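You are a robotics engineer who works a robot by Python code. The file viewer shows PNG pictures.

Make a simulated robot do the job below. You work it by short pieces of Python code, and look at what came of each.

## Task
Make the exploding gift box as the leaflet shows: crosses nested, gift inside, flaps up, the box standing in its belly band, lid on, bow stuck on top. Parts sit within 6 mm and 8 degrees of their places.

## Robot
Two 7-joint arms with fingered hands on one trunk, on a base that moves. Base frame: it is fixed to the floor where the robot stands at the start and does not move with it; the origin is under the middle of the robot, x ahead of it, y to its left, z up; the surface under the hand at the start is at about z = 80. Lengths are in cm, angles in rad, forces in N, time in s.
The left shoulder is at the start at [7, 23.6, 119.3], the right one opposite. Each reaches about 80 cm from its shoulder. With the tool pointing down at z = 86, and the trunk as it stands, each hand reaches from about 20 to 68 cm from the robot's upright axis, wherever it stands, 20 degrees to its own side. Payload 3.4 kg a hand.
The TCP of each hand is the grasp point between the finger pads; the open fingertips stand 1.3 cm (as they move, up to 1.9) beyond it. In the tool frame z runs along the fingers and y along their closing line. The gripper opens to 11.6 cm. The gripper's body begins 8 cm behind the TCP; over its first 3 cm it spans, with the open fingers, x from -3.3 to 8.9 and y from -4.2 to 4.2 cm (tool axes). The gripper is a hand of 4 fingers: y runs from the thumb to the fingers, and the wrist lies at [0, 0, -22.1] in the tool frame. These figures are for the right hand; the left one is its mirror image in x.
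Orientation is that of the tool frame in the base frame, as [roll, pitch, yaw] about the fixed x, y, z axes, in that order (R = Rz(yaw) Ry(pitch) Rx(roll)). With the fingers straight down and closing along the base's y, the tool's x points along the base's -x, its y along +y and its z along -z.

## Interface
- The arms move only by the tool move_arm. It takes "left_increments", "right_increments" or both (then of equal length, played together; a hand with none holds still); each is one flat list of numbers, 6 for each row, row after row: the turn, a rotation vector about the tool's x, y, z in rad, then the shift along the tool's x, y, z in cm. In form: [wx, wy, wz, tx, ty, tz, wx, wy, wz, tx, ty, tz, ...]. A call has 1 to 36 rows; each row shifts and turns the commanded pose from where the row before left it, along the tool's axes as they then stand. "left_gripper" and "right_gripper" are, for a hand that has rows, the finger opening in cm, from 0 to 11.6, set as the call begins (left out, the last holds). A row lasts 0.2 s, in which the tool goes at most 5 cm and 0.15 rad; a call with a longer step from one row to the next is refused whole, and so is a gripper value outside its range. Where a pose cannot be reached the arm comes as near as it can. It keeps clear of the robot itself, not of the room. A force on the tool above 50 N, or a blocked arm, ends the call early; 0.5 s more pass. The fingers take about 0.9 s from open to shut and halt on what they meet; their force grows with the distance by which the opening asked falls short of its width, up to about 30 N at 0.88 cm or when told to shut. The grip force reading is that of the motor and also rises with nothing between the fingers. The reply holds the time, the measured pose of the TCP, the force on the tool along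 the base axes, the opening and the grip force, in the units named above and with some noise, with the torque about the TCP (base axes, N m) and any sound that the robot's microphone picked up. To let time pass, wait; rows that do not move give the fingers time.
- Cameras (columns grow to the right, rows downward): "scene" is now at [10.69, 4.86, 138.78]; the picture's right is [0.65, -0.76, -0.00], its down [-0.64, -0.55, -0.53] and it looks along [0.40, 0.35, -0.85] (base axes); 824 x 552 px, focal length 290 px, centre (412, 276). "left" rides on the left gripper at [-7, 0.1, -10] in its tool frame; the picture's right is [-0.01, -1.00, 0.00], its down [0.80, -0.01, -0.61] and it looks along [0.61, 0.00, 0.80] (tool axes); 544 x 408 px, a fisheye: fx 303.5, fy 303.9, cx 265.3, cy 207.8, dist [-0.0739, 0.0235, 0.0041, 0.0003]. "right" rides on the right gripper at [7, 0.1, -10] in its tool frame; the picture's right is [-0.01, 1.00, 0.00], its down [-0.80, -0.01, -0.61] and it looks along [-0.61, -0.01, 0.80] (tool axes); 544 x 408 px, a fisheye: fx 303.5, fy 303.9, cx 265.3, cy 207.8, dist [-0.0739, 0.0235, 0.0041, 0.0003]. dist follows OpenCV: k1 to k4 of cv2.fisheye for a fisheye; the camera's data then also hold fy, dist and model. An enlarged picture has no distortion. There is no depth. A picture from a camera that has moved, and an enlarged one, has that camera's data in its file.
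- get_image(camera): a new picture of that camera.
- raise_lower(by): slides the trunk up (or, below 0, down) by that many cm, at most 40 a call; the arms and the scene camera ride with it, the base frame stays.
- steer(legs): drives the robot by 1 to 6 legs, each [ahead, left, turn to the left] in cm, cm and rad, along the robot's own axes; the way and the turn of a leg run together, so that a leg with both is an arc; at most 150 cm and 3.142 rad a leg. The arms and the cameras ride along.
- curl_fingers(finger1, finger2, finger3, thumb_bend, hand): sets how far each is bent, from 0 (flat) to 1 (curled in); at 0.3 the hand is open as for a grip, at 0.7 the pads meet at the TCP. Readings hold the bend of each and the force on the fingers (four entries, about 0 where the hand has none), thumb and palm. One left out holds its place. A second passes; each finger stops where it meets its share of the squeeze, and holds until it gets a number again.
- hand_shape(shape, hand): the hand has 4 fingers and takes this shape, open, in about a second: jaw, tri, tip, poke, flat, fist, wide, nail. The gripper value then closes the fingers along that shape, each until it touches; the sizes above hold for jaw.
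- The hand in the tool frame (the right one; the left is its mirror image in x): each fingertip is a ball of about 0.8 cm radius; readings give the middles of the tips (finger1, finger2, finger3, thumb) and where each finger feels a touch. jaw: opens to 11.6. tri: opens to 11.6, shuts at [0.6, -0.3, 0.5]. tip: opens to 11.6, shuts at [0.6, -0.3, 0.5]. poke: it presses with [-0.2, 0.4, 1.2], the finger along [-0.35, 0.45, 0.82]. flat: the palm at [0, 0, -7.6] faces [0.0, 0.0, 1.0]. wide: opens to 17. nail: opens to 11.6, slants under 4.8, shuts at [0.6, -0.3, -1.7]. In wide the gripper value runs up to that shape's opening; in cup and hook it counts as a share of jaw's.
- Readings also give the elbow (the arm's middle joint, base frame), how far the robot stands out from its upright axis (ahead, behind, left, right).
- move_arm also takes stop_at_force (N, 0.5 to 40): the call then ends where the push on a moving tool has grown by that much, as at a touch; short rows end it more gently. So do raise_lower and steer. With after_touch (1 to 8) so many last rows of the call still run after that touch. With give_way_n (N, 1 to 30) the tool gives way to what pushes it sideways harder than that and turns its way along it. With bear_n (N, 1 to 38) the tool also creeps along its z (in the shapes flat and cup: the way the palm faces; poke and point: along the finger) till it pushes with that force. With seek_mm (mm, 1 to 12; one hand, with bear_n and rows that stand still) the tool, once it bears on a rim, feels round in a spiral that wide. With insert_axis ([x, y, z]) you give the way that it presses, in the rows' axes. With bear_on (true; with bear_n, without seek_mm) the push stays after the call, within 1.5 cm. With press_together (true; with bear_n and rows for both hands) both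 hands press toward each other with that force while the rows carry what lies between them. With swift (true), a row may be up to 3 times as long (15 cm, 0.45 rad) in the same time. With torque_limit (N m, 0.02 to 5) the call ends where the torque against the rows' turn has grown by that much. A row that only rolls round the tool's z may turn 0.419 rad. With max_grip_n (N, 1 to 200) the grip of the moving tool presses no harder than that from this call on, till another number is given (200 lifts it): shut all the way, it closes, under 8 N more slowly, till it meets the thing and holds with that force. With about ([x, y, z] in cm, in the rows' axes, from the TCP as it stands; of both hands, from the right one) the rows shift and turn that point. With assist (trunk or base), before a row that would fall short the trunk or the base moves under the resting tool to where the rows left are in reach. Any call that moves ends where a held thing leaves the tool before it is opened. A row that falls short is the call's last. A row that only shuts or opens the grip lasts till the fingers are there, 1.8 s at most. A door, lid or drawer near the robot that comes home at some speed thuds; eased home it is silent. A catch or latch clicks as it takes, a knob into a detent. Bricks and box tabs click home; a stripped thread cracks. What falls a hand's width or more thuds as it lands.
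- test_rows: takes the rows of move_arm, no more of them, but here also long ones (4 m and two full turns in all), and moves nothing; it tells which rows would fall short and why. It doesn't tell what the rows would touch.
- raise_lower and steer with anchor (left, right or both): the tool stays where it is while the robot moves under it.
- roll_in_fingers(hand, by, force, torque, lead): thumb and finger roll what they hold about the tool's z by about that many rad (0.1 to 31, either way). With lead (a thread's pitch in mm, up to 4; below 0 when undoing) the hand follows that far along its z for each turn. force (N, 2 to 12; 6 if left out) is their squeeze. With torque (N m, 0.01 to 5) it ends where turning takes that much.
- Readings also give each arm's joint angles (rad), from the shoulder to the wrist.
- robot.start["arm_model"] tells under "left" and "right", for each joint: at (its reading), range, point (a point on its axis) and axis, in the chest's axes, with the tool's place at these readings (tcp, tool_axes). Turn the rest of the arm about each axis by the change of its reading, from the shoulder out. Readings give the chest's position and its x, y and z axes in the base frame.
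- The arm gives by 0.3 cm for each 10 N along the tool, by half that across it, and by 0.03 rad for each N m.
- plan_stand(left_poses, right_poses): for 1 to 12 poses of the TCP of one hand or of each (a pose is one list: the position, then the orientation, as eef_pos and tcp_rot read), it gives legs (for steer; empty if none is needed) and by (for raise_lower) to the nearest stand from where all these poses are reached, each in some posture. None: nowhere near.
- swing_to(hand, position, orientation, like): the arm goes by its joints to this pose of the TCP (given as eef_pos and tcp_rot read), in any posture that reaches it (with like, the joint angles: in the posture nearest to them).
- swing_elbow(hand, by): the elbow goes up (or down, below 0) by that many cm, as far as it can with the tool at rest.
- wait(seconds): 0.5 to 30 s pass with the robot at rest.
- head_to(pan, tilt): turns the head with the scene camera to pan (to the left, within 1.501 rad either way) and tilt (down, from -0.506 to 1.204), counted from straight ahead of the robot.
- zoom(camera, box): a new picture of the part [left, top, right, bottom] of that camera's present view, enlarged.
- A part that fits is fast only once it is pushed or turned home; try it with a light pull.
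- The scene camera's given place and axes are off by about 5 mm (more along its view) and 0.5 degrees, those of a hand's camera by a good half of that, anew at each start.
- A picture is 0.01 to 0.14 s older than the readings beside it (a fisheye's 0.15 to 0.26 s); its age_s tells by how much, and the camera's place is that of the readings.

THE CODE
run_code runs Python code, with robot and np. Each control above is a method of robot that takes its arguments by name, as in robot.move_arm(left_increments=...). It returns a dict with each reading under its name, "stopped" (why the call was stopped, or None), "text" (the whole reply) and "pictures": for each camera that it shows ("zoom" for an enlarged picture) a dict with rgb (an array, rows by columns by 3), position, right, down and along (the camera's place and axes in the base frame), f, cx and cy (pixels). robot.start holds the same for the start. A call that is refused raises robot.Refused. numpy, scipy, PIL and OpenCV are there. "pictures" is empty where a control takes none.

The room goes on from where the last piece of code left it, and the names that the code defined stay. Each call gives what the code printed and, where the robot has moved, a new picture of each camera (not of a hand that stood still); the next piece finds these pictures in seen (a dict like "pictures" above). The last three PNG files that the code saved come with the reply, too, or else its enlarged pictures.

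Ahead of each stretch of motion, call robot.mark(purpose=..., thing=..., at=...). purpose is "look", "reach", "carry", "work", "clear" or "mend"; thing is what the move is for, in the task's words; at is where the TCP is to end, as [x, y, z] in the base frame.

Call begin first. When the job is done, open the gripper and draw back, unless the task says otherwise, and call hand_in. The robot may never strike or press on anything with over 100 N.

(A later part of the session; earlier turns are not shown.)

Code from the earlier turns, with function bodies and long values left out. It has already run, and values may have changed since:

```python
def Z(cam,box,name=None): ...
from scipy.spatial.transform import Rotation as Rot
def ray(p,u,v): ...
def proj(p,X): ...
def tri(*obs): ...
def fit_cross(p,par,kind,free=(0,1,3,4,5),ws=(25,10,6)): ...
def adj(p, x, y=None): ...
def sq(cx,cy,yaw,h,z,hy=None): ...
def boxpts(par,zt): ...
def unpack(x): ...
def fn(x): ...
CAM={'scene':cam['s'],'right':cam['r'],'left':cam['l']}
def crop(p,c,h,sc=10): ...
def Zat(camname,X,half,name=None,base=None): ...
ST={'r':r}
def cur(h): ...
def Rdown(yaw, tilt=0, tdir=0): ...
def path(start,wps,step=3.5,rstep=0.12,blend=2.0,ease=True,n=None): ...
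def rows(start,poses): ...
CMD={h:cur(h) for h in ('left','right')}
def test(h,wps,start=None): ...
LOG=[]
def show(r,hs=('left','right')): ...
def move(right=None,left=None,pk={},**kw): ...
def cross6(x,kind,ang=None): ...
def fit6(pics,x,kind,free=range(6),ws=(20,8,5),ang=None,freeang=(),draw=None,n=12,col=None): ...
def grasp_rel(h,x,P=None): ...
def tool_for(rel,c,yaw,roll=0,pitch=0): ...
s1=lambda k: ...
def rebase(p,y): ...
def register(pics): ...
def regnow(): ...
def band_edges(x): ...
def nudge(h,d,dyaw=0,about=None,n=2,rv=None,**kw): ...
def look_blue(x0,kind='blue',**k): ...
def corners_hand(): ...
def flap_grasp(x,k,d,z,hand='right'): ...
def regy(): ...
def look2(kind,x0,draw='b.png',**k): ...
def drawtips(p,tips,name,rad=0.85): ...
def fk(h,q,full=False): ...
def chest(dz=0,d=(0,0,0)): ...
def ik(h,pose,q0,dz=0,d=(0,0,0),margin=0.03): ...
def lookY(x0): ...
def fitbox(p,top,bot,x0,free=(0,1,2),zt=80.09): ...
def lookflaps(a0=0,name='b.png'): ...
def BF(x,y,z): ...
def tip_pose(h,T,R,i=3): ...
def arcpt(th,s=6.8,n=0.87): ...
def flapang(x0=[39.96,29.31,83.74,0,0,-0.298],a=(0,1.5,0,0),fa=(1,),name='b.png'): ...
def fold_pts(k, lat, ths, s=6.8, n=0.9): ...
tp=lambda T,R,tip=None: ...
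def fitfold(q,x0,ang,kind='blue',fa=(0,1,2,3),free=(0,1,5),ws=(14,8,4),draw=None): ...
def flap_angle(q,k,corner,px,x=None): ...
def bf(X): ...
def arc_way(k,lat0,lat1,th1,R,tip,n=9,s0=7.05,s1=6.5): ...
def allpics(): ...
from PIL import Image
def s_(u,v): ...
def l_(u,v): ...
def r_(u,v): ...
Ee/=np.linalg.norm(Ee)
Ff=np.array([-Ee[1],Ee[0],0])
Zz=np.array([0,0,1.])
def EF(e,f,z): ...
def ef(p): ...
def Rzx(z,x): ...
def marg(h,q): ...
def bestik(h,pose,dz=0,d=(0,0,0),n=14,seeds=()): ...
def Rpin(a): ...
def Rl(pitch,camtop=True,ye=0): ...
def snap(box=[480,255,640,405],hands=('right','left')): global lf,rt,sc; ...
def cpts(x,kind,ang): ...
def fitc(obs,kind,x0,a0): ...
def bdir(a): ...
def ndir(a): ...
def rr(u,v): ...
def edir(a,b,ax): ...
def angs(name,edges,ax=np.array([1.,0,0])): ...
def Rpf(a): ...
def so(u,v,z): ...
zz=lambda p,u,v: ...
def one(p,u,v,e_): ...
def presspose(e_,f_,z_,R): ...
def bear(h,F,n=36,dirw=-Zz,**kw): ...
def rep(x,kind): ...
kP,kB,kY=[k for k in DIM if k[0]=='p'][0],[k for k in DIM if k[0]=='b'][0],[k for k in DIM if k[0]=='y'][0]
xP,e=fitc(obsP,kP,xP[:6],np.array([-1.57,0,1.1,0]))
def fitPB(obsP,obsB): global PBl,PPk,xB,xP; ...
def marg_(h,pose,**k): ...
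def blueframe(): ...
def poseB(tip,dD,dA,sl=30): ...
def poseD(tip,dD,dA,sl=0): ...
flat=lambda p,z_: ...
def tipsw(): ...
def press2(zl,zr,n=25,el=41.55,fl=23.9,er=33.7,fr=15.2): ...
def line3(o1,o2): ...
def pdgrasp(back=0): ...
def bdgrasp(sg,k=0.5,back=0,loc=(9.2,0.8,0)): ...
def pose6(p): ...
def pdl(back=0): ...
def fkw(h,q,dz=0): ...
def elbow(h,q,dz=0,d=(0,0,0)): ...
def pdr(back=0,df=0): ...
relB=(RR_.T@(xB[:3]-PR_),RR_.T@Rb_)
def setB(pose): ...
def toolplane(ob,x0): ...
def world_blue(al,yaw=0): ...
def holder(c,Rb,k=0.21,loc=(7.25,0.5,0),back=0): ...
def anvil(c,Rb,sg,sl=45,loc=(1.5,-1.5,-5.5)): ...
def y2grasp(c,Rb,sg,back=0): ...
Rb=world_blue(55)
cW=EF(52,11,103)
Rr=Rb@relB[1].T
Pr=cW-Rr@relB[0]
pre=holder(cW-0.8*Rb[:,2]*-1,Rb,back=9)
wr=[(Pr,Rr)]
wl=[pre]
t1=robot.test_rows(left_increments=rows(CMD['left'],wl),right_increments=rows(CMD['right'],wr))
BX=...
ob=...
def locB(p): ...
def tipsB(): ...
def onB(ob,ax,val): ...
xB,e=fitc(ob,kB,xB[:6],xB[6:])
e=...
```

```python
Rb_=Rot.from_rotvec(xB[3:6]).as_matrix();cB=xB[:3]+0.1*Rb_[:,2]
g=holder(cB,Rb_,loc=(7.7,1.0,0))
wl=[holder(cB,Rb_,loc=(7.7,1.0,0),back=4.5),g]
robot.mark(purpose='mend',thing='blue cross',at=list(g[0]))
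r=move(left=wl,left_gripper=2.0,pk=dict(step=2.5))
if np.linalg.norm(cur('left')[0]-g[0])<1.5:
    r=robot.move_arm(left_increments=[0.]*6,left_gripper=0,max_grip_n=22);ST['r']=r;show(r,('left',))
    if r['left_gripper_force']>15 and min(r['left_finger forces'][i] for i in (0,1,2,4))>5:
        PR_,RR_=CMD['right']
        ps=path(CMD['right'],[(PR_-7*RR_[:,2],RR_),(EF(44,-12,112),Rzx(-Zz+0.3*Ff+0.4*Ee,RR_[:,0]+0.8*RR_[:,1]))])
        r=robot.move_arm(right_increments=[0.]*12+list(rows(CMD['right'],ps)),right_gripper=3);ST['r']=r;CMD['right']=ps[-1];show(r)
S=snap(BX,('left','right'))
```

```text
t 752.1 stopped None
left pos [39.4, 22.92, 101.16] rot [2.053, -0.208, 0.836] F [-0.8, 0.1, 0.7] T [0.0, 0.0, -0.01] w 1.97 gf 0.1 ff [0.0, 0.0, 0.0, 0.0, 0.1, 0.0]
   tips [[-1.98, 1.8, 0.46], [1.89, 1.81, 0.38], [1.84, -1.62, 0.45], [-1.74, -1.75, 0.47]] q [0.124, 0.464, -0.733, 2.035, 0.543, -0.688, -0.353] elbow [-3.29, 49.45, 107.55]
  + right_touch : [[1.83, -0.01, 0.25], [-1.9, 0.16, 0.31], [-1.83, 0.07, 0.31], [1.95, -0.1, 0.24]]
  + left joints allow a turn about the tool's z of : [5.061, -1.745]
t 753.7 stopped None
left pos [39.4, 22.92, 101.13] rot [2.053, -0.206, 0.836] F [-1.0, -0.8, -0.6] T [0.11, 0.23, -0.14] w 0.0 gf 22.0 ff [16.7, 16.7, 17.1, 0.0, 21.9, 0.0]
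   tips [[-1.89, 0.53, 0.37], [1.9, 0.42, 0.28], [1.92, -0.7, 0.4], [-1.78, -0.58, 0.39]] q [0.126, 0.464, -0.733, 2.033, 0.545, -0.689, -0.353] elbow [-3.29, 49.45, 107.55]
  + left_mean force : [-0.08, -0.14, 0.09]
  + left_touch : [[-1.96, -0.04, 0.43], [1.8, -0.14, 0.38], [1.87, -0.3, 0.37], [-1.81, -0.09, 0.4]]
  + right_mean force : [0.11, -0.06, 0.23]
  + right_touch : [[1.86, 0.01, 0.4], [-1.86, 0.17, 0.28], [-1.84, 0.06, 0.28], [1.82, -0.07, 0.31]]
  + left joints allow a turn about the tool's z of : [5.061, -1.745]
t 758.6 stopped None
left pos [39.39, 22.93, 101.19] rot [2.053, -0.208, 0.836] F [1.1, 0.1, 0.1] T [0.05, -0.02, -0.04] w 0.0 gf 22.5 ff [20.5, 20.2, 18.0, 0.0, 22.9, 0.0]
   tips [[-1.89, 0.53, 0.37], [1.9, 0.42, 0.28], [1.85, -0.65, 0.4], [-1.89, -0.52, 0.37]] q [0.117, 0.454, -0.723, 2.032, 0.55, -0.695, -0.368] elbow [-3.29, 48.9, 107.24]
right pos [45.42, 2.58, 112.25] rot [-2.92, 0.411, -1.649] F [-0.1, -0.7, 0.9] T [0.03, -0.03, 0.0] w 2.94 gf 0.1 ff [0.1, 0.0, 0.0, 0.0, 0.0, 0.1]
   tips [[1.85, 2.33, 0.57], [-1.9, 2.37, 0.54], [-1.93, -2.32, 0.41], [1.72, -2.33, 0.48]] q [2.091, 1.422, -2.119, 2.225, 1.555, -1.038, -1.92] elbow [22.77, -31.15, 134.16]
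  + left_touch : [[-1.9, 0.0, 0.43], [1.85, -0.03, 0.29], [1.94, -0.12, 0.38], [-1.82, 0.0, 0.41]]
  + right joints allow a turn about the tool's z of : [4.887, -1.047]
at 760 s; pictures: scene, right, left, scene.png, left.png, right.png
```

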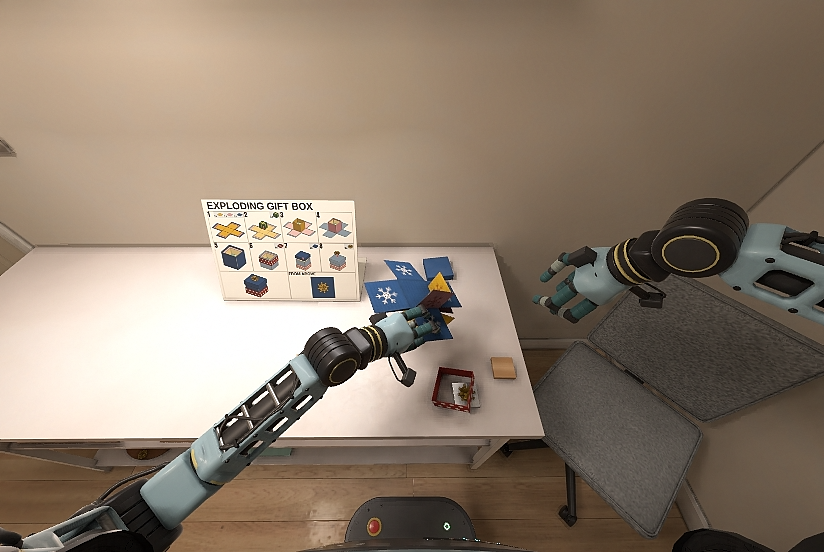

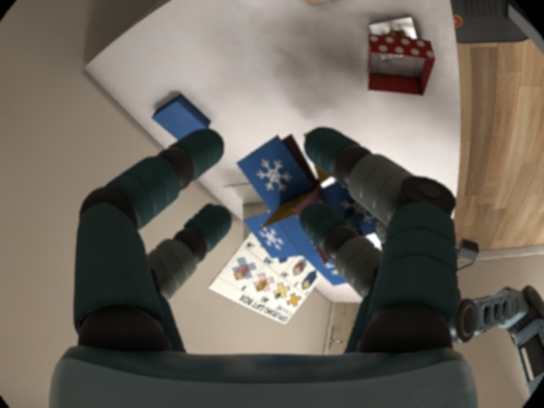

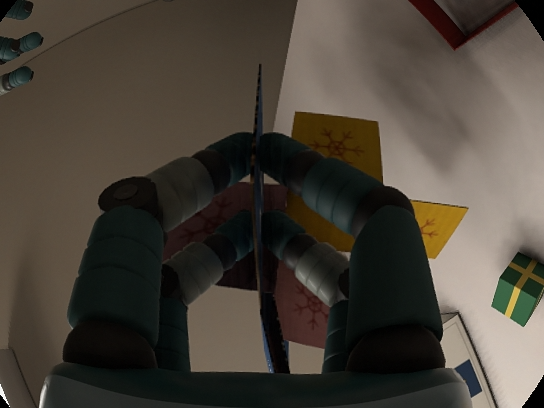

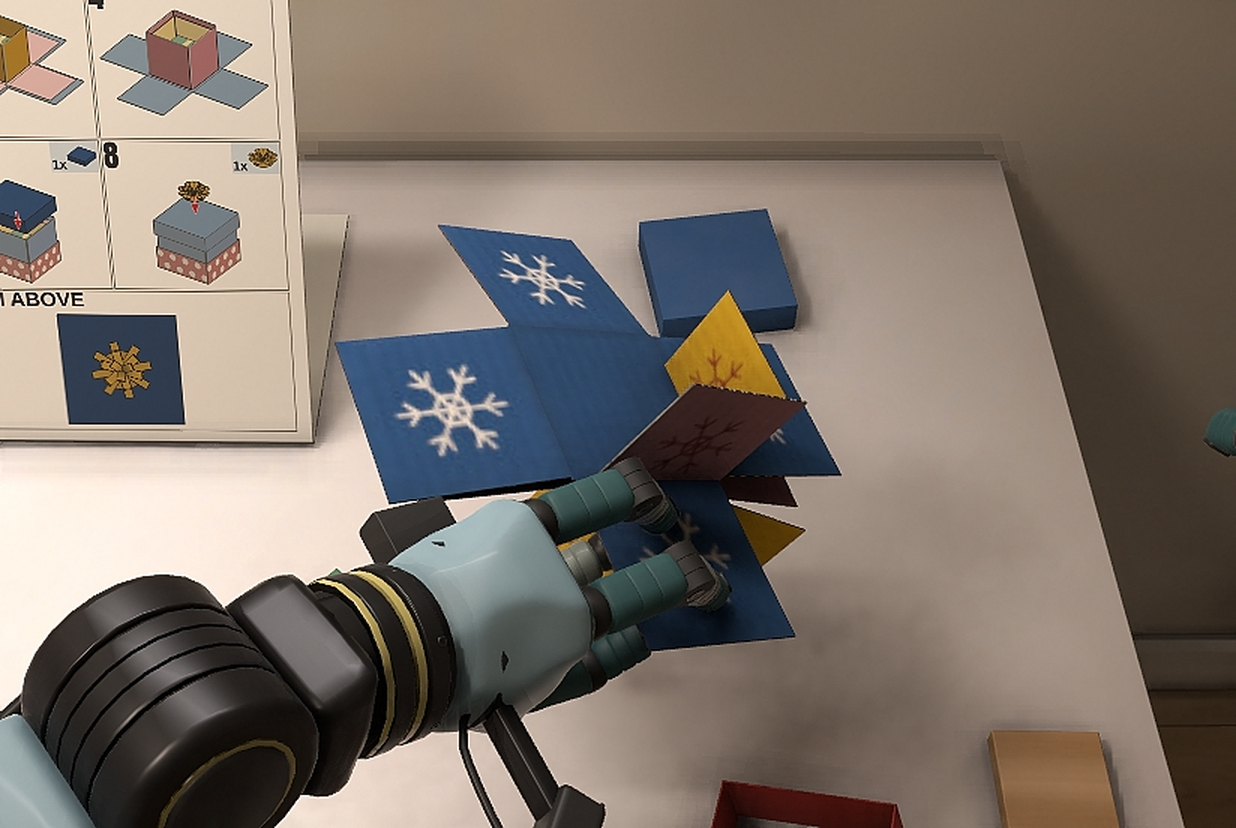

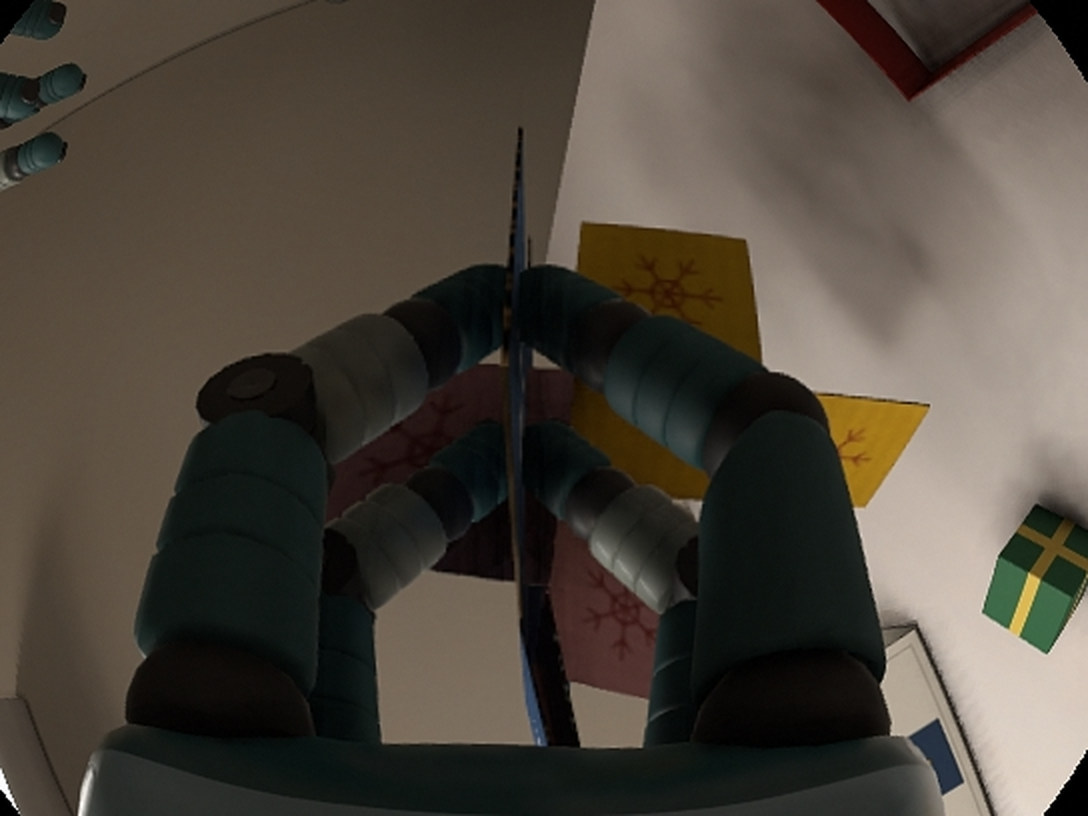

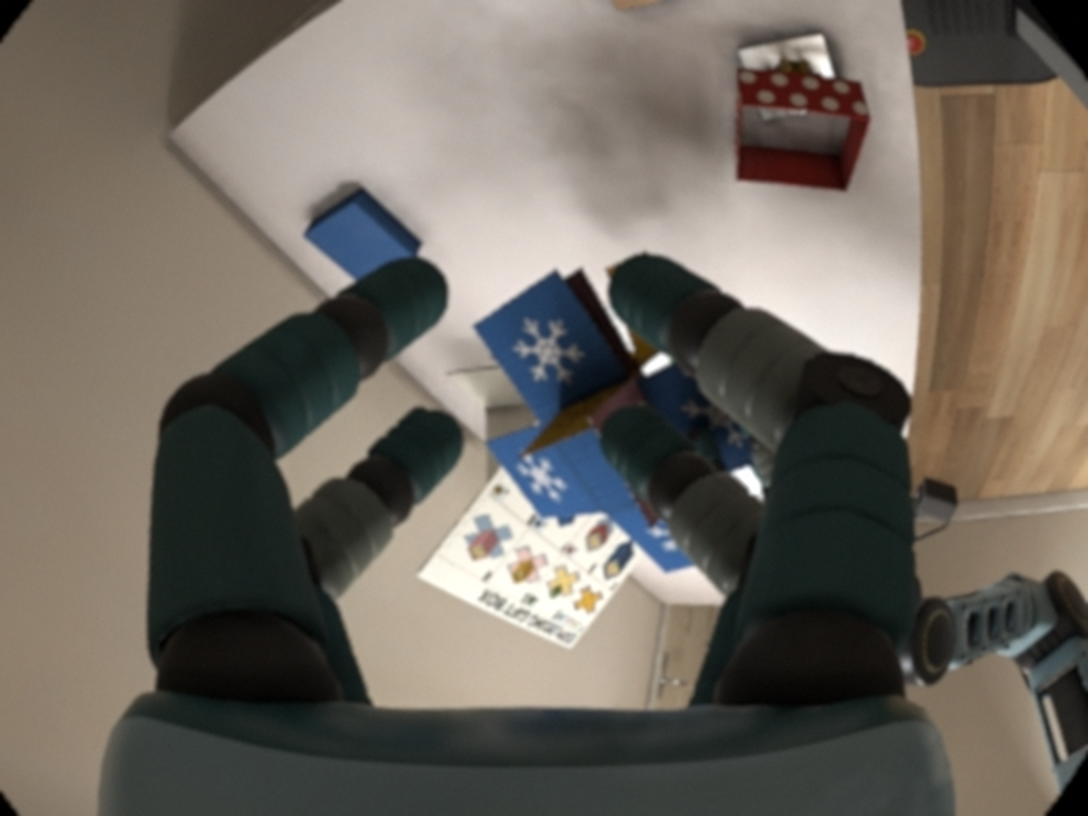

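```python
import inspect
print(BX)
S=snap(BX)
g=robot.get_image(camera='scene')['pictures']['scene']
Image.fromarray(g['rgb']).resize((1648,1104),Image.LANCZOS).save('full.png')
print(ST['r'].keys())
```

```text
[309, 216, 529, 376]
dict_keys(['stopped', 'text', 'clock', 'left_eef_pos', 'left_tcp_rot', 'left_force', 'left_torque', 'left_grip_width', 'left_gripper_force', 'left_shape', 'left_bend', 'left_finger forces', 'left_fingertips', 'left_touch', 'left_joint angles', 'left_elbow', 'right_eef_pos', 'right_tcp_rot', 'right_force', 'right_torque', 'right_grip_width', 'right_gripper_force', 'right_shape', 'right_bend', 'right_finger forces', 'right_fingertips', 'right_joint angles', 'right_elbow', "right joints allow a turn about the tool's z of", 'trunk travel left (down, up)', 'robot x, y, heading', 'stands out', 'chest position', 'chest axes', 'head pan, tilt', 'pictures'])
at 767 s; pictures: right.png, left.png, full.png
```

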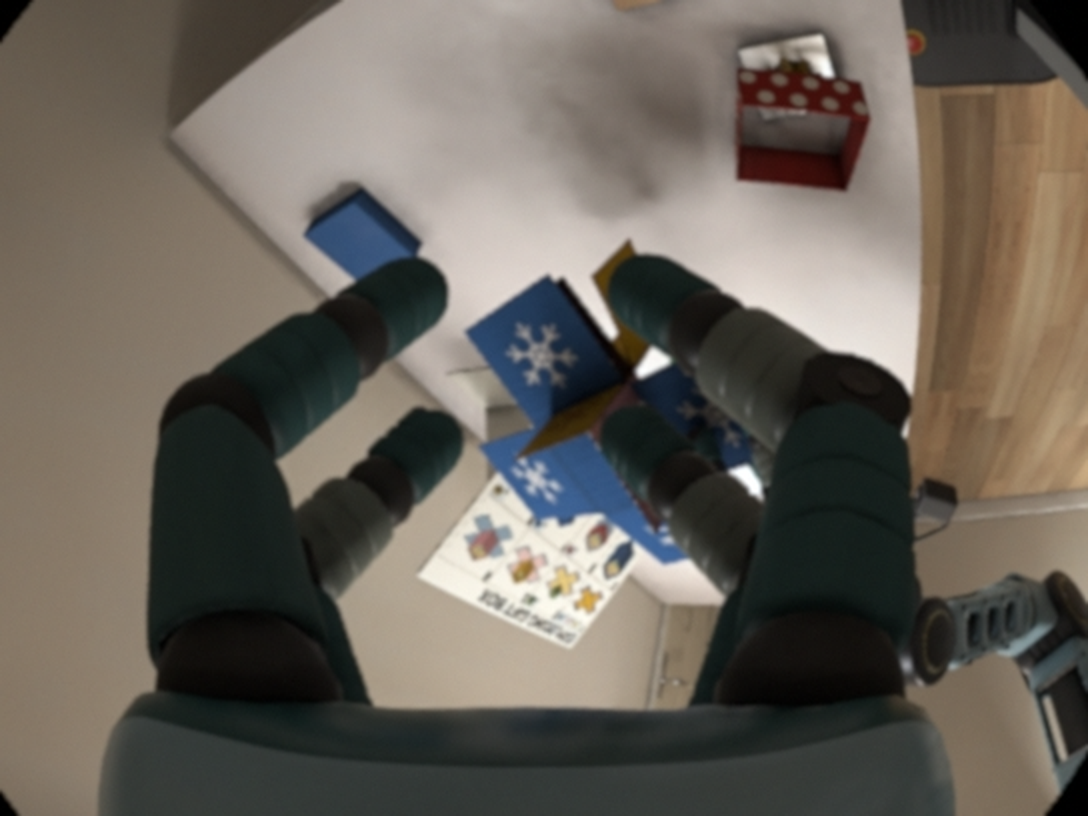

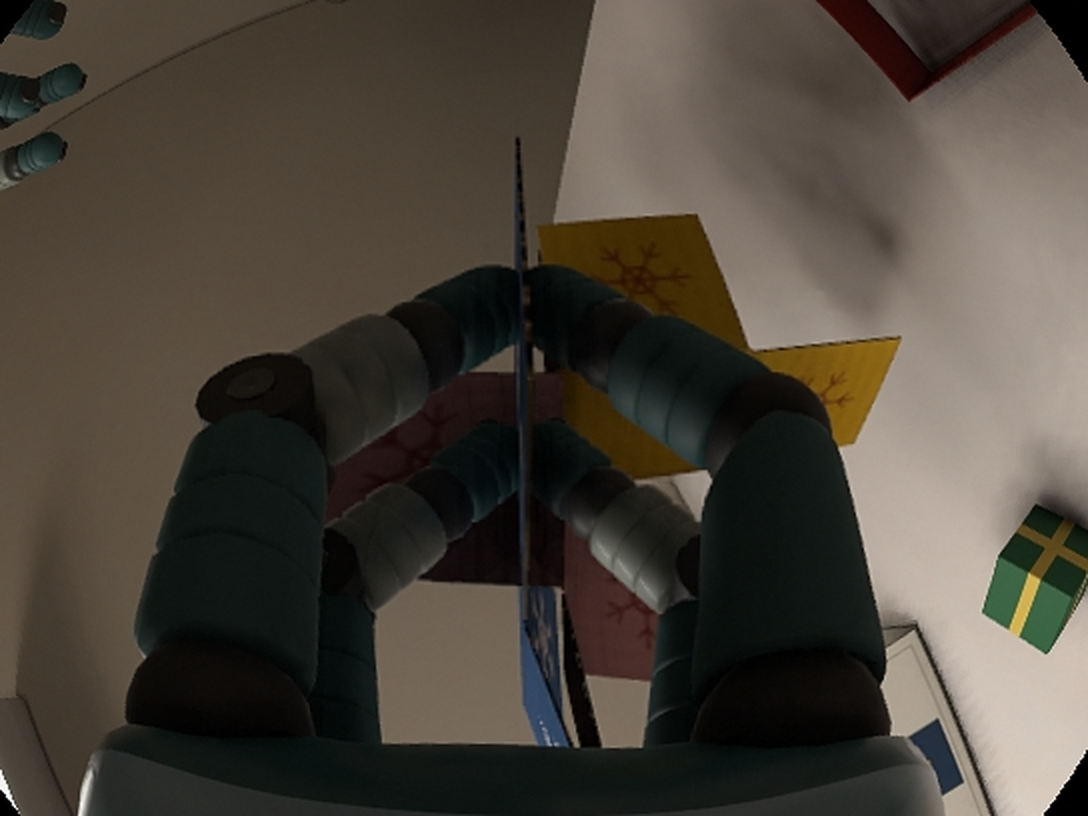

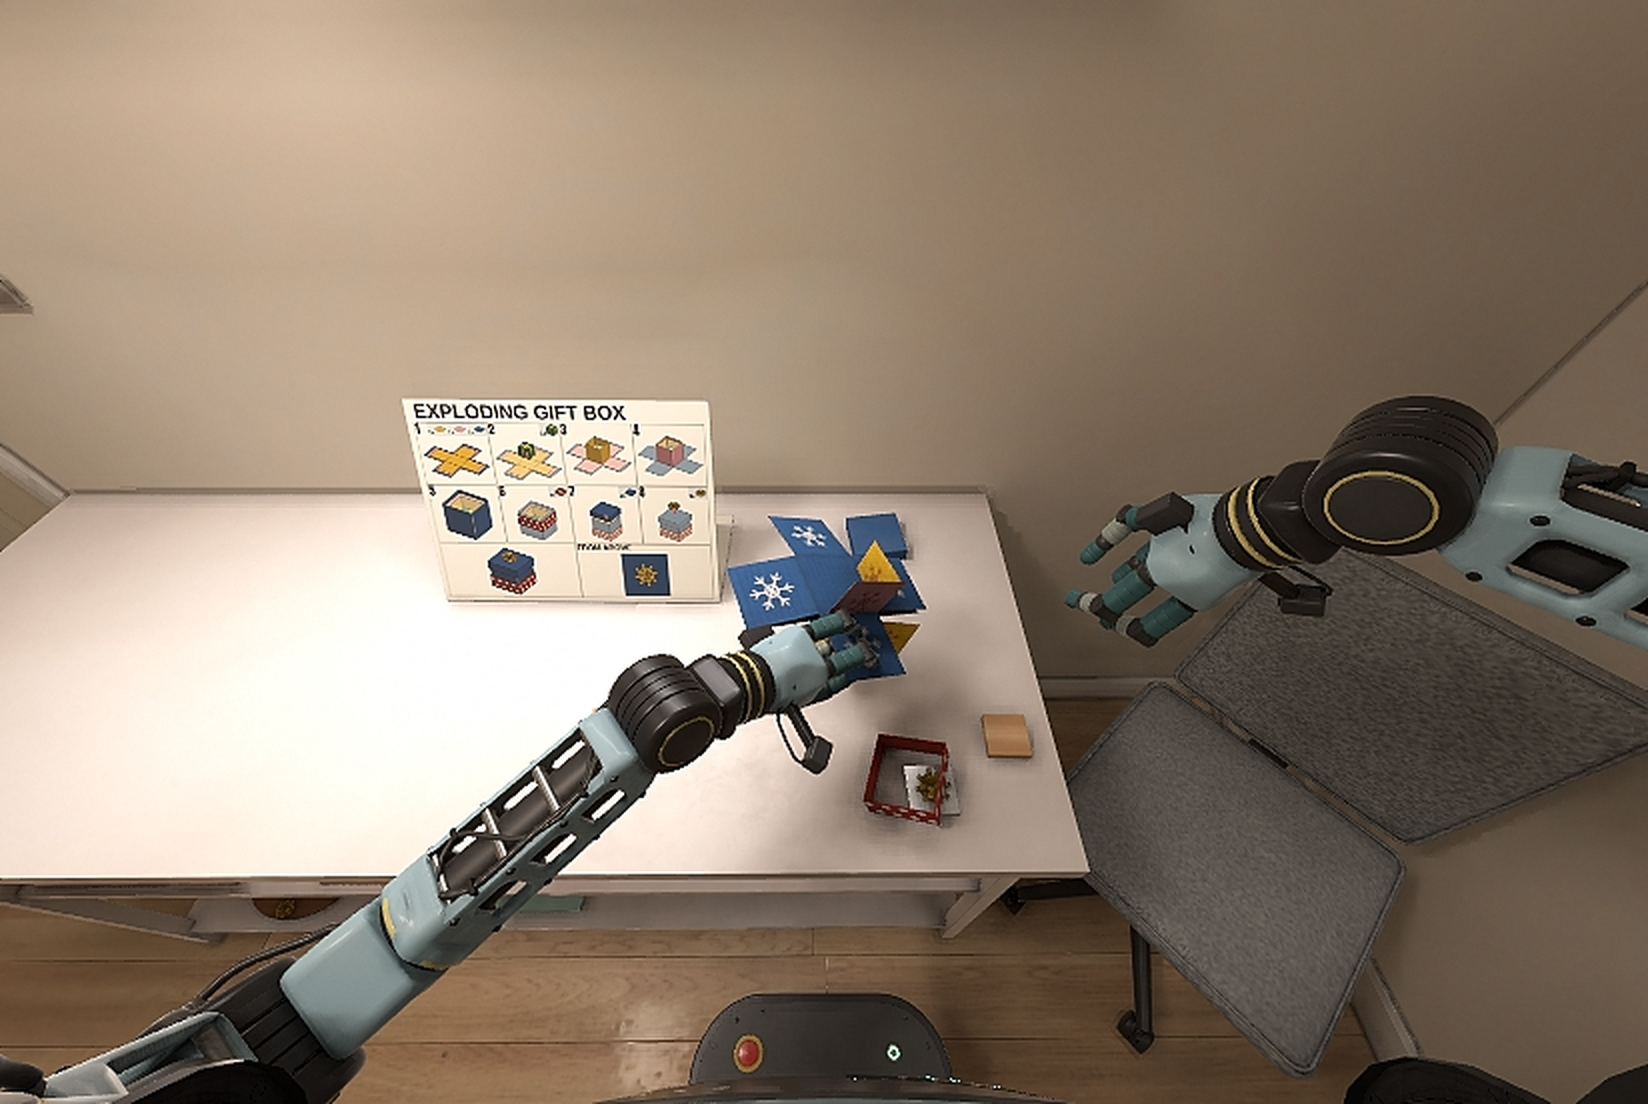

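```python
print(len(LOG))
for r in LOG:
    try:
        fl=np.linalg.norm(r['left_force']);fr=np.linalg.norm(r['right_force'])
        if max(fl,fr)>6 or r['stopped']:
            print(round(r['clock'],1),str(r['stopped'])[:50],'L',np.round(r['left_force'],0),round(r['left_grip_width'],1),np.round(r['left_finger forces'],0) if not isinstance(r['left_finger forces'],dict) else r['left_finger forces'],'R',np.round(r['right_force'],0),round(r['right_grip_width'],1),r['right_finger forces'],ef(np.array(r['left_eef_pos'])).round(0),ef(np.array(r['right_eef_pos'])).round(0))
    except Exception as ex: print('x',ex)
import os
print(sorted(os.listdir('.')))
```

```text
109
87.1 stopped in row 6 (right hand): the force on the to L [ 0. -1. -0.] 8.9 [0. 0. 0. 0. 0. 0.] R [ 0. -1. -1.] 4.0 [7.0, 6.7, 6.7, 0.0, 7.1, 0.0] [50. 33. 95.] [47. 15. 87.]
95.6 None L [-0. -0. -0.] 4.3 [0. 0. 0. 0. 0. 0.] R [-0. -0.  6.] 4.0 [7.5, 6.8, 7.7, 0.0, 7.0, 0.1] [53. 27. 83.] [47. 15. 87.]
145.1 None L [-0.  1.  7.] 11.4 [0. 0. 7. 0. 0. 0.] R [-0.  0. -0.] 4.2 [0.1, 0.0, 0.0, 0.0, 0.0, 0.0] [43. 20. 88.] [46. -2. 91.]
148.8 None L [ 0. -2.  7.] 11.4 [0. 0. 7. 0. 0. 0.] R [ 0. -0. -0.] 3.9 [0.1, 0.1, 0.0, 0.0, 0.0, 0.0] [43. 20. 88.] [46.  1. 85.]
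152.6 None L [ 4. 25. 36.] 11.4 [ 0.  0. 45.  0. 10.  0.] R [ -4. -18. -21.] 3.6 [27.4, 0.1, 0.1, 0.1, 0.0, 0.0] [43. 20. 91.] [50.  9. 91.]
238.4 stopped in row 5 (left hand): the force on the too L [ 1. -2.  1.] 0.0 [10. 11. 11.  0. 11.  0.] R [-0.  2. -0.] 0.0 [8.9, 11.0, 9.8, 0.1, 8.4, 0.0] [44. 28. 95.] [42. 17. 98.]
241.8 stopped in row 7 (left hand): the force on the too L [2. 3. 0.] 0.0 [13. 12. 12.  0. 12.  0.] R [-1. -2. -0.] 0.0 [6.8, 11.1, 9.9, 0.0, 9.8, 0.0] [42. 28. 95.] [42. 17. 99.]
251.6 stopped in row 8 (left hand): the force on the too L [0. 0. 1.] 0.0 [13. 13. 14.  0. 13.  0.] R [-1.  1. -1.] 0.0 [14.7, 17.8, 16.4, 0.0, 14.2, 0.1] [43. 28. 95.] [42. 15. 98.]
272.0 None L [  4. -17.   2.] 0.0 [24. 21. 27.  0. 25.  0.] R [-4. 17.  1.] 0.2 [25.9, 28.8, 24.7, 0.0, 15.8, 0.0] [44. 31. 96.] [42. 17. 94.]
297.1 None L [-1.  3.  0.] 0.5 [10. 15. 13.  0.  9.  0.] R [ 0. -2.  6.] 3.5 [8.0, 6.7, 7.0, 0.1, 8.3, 0.0] [43. 23. 95.] [43. 17. 95.]
298.2 stopped in row 2 (right hand): the held thing left L [-0.  0.  1.] 0.2 [ 9. 13. 13.  0.  9.  0.] R [-0. -0.  1.] 2.1 [0.0, 0.0, 0.0, 0.0, 0.0, 0.1] [43. 23. 95.] [43. 17. 95.]
315.4 None L [  6. -16.   1.] 0.3 [ 6. 12. 12.  0.  9.  0.] R [-6. 17. -2.] 3.6 [54.3, 48.8, 44.3, 0.0, 40.4, 0.0] [43. 22. 95.] [43. 15. 97.]
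317.8 None L [ 2. -5. -1.] 0.3 [10. 14. 12.  0.  9.  0.] R [-4.  6.  2.] 3.9 [67.3, 70.5, 59.2, 0.1, 61.3, 0.0] [43. 22. 95.] [43. 15. 98.]
455.2 stopped in row 12 (left hand): the force on the to L [-0. -1.  4.] 0.4 [21. 25. 26.  0. 23.  0.] R [-0.  0. -1.] 4.2 [0.0, 0.0, 0.0, 0.0, 0.0, 0.0] [39. 22. 94.] [ 53.   7. 103.]
463.3 stopped in row 3 (left hand): the force on the too L [-1.  0.  3.] 0.4 [21. 26. 26.  0. 23.  0.] R [-0.  0. -0.] 1.1 [0.1, 0.1, 0.1, 0.1, 0.0, 0.1] [39. 22. 94.] [ 52.   8. 102.]
511.3 None L [-0. -0.  7.] 0.5 [20. 28. 27.  0. 23.  0.] R [0. 0. 1.] 2.7 [0.0, 4.4, 0.0, 0.0, 0.1, 0.1] [39. 19. 93.] [45. 20. 87.]
515.7 stopped in row 13 (right hand): the force on the t L [-0.  2.  3.] 0.4 [21. 29. 28.  0. 21.  0.] R [ 2. -2.  6.] 2.7 [0.1, 2.5, 0.0, 0.1, 0.1, 0.0] [39. 19. 93.] [45. 20. 86.]
527.6 None L [-2.  1.  0.] 0.4 [22. 30. 32.  0. 15.  0.] R [ 5. -2. 10.] 2.7 [0.1, 3.8, 10.3, 0.0, 0.1, 1.3] [39. 19. 93.] [45. 22. 83.]
590.0 None L [ 2.  0. 13.] 14.4 [14.  1.  0.  0.  0.  0.] R [-1. -0.  4.] 11.6 [4.9, 0.0, 0.0, 0.0, 0.0, 0.0] [48. 24. 85.] [28. 15. 81.]
['.link', '.mark', '.new', '.shown', 'a.png', 'a2.png', 'b.png', 'c.png', 'd.png', 'e.png', 'f.png', 'full.png', 'g.png', 'hz.png', 'l.png', 'leaf.png', 'left.png', 'now.json', 'pics', 'printed.txt', 'r.png', 'rb.png', 'right.png', 'rp.png', 'scene.png', 'z1.png', 'z2.png', 'z3.png', 'zb.png', 'zbow.png', 'zl.png', 'zl2.png', 'zp.png', 'zr.png', 'zy.png', 'zy2.png']
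at 767 s; pictures: none, as the robot has not moved
```

```python
BX=[350,245,480,355]
S=snap(BX)
print(S['scene']['rgb'].shape)
zr=Z('right',[215,105,375,290],'zr.png'); zl=Z('left',[180,60,480,390],'zl.png')
print(zr['rgb'].shape,zl['rgb'].shape)
Image.open('scene.png').save('scene.png')
print(xB.round(3),xP.round(3))
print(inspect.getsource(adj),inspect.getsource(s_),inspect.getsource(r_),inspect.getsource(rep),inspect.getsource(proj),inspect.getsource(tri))
```

```text
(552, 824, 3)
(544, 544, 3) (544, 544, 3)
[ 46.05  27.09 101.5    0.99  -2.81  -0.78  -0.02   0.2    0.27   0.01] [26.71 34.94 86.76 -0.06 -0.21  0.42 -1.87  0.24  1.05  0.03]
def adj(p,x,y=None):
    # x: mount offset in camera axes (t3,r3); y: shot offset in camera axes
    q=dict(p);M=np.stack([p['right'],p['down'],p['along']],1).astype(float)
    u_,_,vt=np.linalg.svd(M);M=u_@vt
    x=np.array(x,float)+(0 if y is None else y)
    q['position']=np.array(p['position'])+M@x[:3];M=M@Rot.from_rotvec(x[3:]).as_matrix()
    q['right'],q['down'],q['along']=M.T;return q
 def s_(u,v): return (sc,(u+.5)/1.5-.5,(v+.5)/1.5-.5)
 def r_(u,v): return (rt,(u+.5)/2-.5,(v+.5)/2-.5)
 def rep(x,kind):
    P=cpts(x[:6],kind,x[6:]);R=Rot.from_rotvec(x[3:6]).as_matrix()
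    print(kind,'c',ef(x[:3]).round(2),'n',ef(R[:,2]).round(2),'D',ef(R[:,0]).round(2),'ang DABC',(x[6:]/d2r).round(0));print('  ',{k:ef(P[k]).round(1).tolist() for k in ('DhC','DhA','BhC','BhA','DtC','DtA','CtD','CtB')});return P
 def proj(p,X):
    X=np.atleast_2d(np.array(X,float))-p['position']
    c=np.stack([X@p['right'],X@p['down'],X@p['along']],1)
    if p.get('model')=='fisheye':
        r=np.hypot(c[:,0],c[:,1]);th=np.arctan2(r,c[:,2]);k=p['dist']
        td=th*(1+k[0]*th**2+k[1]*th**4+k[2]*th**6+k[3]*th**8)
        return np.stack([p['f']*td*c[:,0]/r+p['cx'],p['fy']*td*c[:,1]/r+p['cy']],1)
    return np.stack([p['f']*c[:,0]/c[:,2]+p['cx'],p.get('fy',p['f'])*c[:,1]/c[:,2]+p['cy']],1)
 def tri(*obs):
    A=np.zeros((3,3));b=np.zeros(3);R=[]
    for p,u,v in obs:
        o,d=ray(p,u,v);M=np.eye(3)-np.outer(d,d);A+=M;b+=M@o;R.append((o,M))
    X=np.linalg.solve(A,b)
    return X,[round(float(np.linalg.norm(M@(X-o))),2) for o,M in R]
at 774 s; pictures: zr.png, zl.png, scene.png
```

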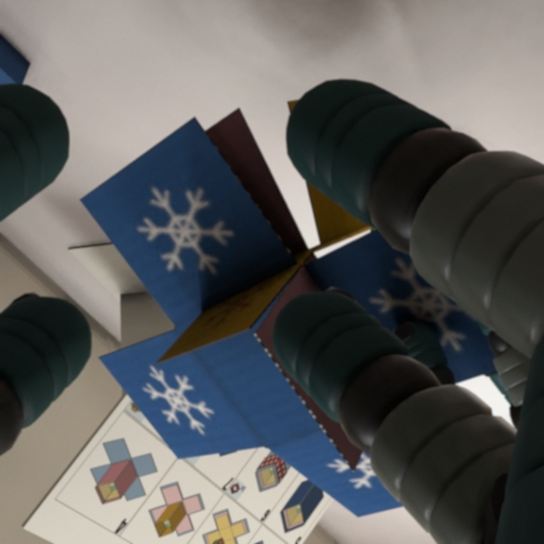

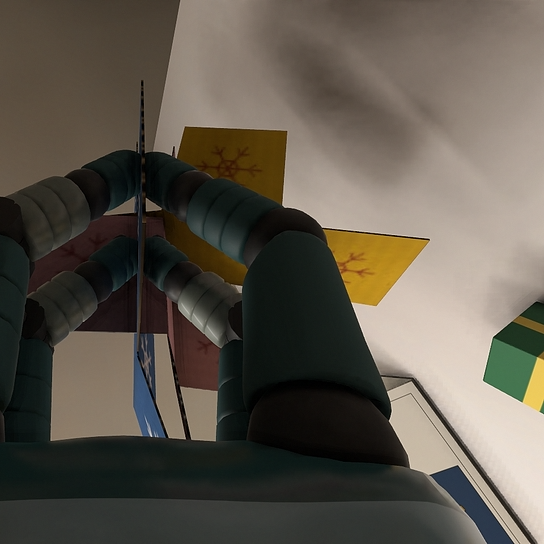

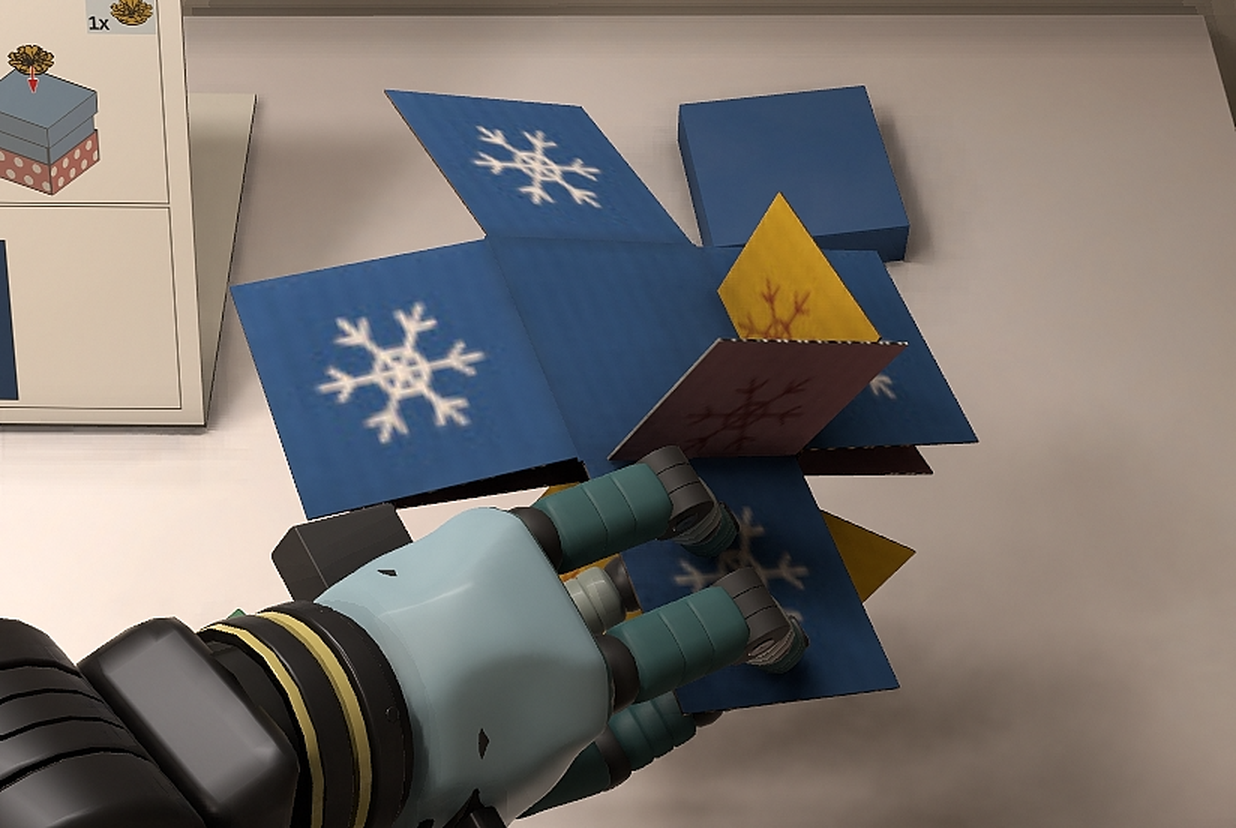

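```python
zrr=adj(zr,CAM['right']);zll=adj(zl,CAM['left'])
obsB={'BtA':[s_(385,90)],'BtC':[s_(581,107),(zrr,99,357)],'BhA':[s_(485,237)],'AtB':[s_(230,286)],'AtD':[s_(308,519)],'CtB':[s_(880,253),(zrr,81,200)],'CtD':[s_(978,441),(zrr,194,118)],'DtC':[s_(899,688),(zll,142,80)],'DtA':[s_(682,713)],'BhC':[s_(697,246),(zrr,174,329)]}
xB,e=fitc(obsB,kB,xB[:6],xB[6:]);print(np.abs(e).max(1));PBl=rep(xB,kB)
RB=Rot.from_rotvec(xB[3:6]).as_matrix()
xP0=np.r_[xB[:3]+RB@np.array([0.4,-0.3,1.3]),xB[3:6]]
obsP={'DtA':[s_(720,340)],'DtC':[s_(907,343),(zrr,252,331)],'CtD':[s_(932,473),(zrr,240,108)],'DhA':[(zll,167,333)]}
xP,e=fitc(obsP,kP,xP0,np.array([-1.6,0.24,1.05,0.0]));print(np.abs(e).max(1));PPk=rep(xP,kP)
print({k:(RB.T@(PPk[k]-xB[:3])).round(2).tolist() for k in PPk})
print('left in B',RB.T@(cur('left')[0]-xB[:3]),(RB.T@cur('left')[1]).round(2))
from PIL import ImageDraw
def overlay(p,sets,name,sc_=2):
    im=Image.fromarray(p['rgb']).resize((p['rgb'].shape[1]*sc_,p['rgb'].shape[0]*sc_),Image.LANCZOS);d=ImageDraw.Draw(im)
    for P,col in sets:
        for i,nm in enumerate('DABC'):
            a,b='DABC'[(i+1)%4],'DABC'[(i-1)%4]
            pts=np.array([P[nm+'h'+a],P[nm+'t'+a],P[nm+'t'+b],P[nm+'h'+b],P[nm+'h'+a]])
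            pts=np.concatenate([np.linspace(pts[j],pts[j+1],6) for j in range(4)])
            uv=(proj(p,pts)+.5)*sc_-.5;d.line([tuple(x) for x in uv],fill=col,width=1)
    im.save(name)
overlay(zll,[(PBl,'cyan'),(PPk,'magenta')],'a.png');overlay(zrr,[(PBl,'cyan'),(PPk,'magenta')],'b.png')
```

```text
[0.04 0.18 0.35 0.11 0.02 0.04 0.15 0.08 0.05 0.02 0.02 0.27 0.13 0.22 0.21]
blue c [ 53.07  10.92 102.01] n [-0.04  0.46 -0.89] D [-0.94 -0.33 -0.13] ang DABC [ 2. 18. 15.  1.]
   {'DhC': [50.7, 6.4, 99.8], 'DhA': [48.0, 12.8, 103.2], 'BhC': [58.2, 9.0, 100.8], 'BhA': [55.4, 15.4, 104.3], 'DtC': [43.4, 4.0, 98.5], 'DtA': [40.7, 10.4, 102.0], 'CtD': [53.6, 0.0, 96.1], 'CtB': [60.8, 2.6, 97.1]}
[0.02 0.05 0.03 0.56 0.33 0.02]
pink c [49.69 11.96 97.04] n [-0.93 -0.28 -0.23] D [-0.04 -0.54  0.84] ang DABC [-5. 14. 60.  6.]
   {'DhC': [50.8, 7.2, 98.4], 'DhA': [48.3, 12.8, 101.8], 'BhC': [51.1, 11.1, 92.3], 'BhA': [48.6, 16.7, 95.7], 'DtC': [51.0, 3.6, 104.4], 'DtA': [48.5, 9.1, 107.9], 'CtD': [52.7, 1.4, 94.6], 'CtB': [53.0, 5.2, 88.7]}
{'DhA': [3.89, 3.11, 1.26], 'DtA': [4.09, 2.73, -5.82], 'DhC': [3.82, -3.87, 1.63], 'DtC': [4.02, -4.24, -5.45], 'AhB': [3.12, 3.6, 8.3], 'AtB': [4.87, 10.47, 8.12], 'AhD': [3.88, 3.22, 1.36], 'AtD': [5.63, 10.09, 1.18], 'BhC': [3.04, -3.48, 8.78], 'BtC': [8.77, -3.32, 12.95], 'BhA': [3.11, 3.5, 8.41], 'BtA': [8.84, 3.66, 12.58], 'ChD': [3.8, -3.97, 1.74], 'CtD': [4.43, -11.01, 2.19], 'ChB': [3.05, -3.59, 8.68], 'CtB': [3.68, -10.64, 9.13]}
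left in B [8.57 1.09 0.24] [[-0.98 -0.01 -0.19]
 [ 0.19 -0.04 -0.98]
 [ 0.   -1.    0.04]]
at 774 s; pictures: a.png, b.png
```

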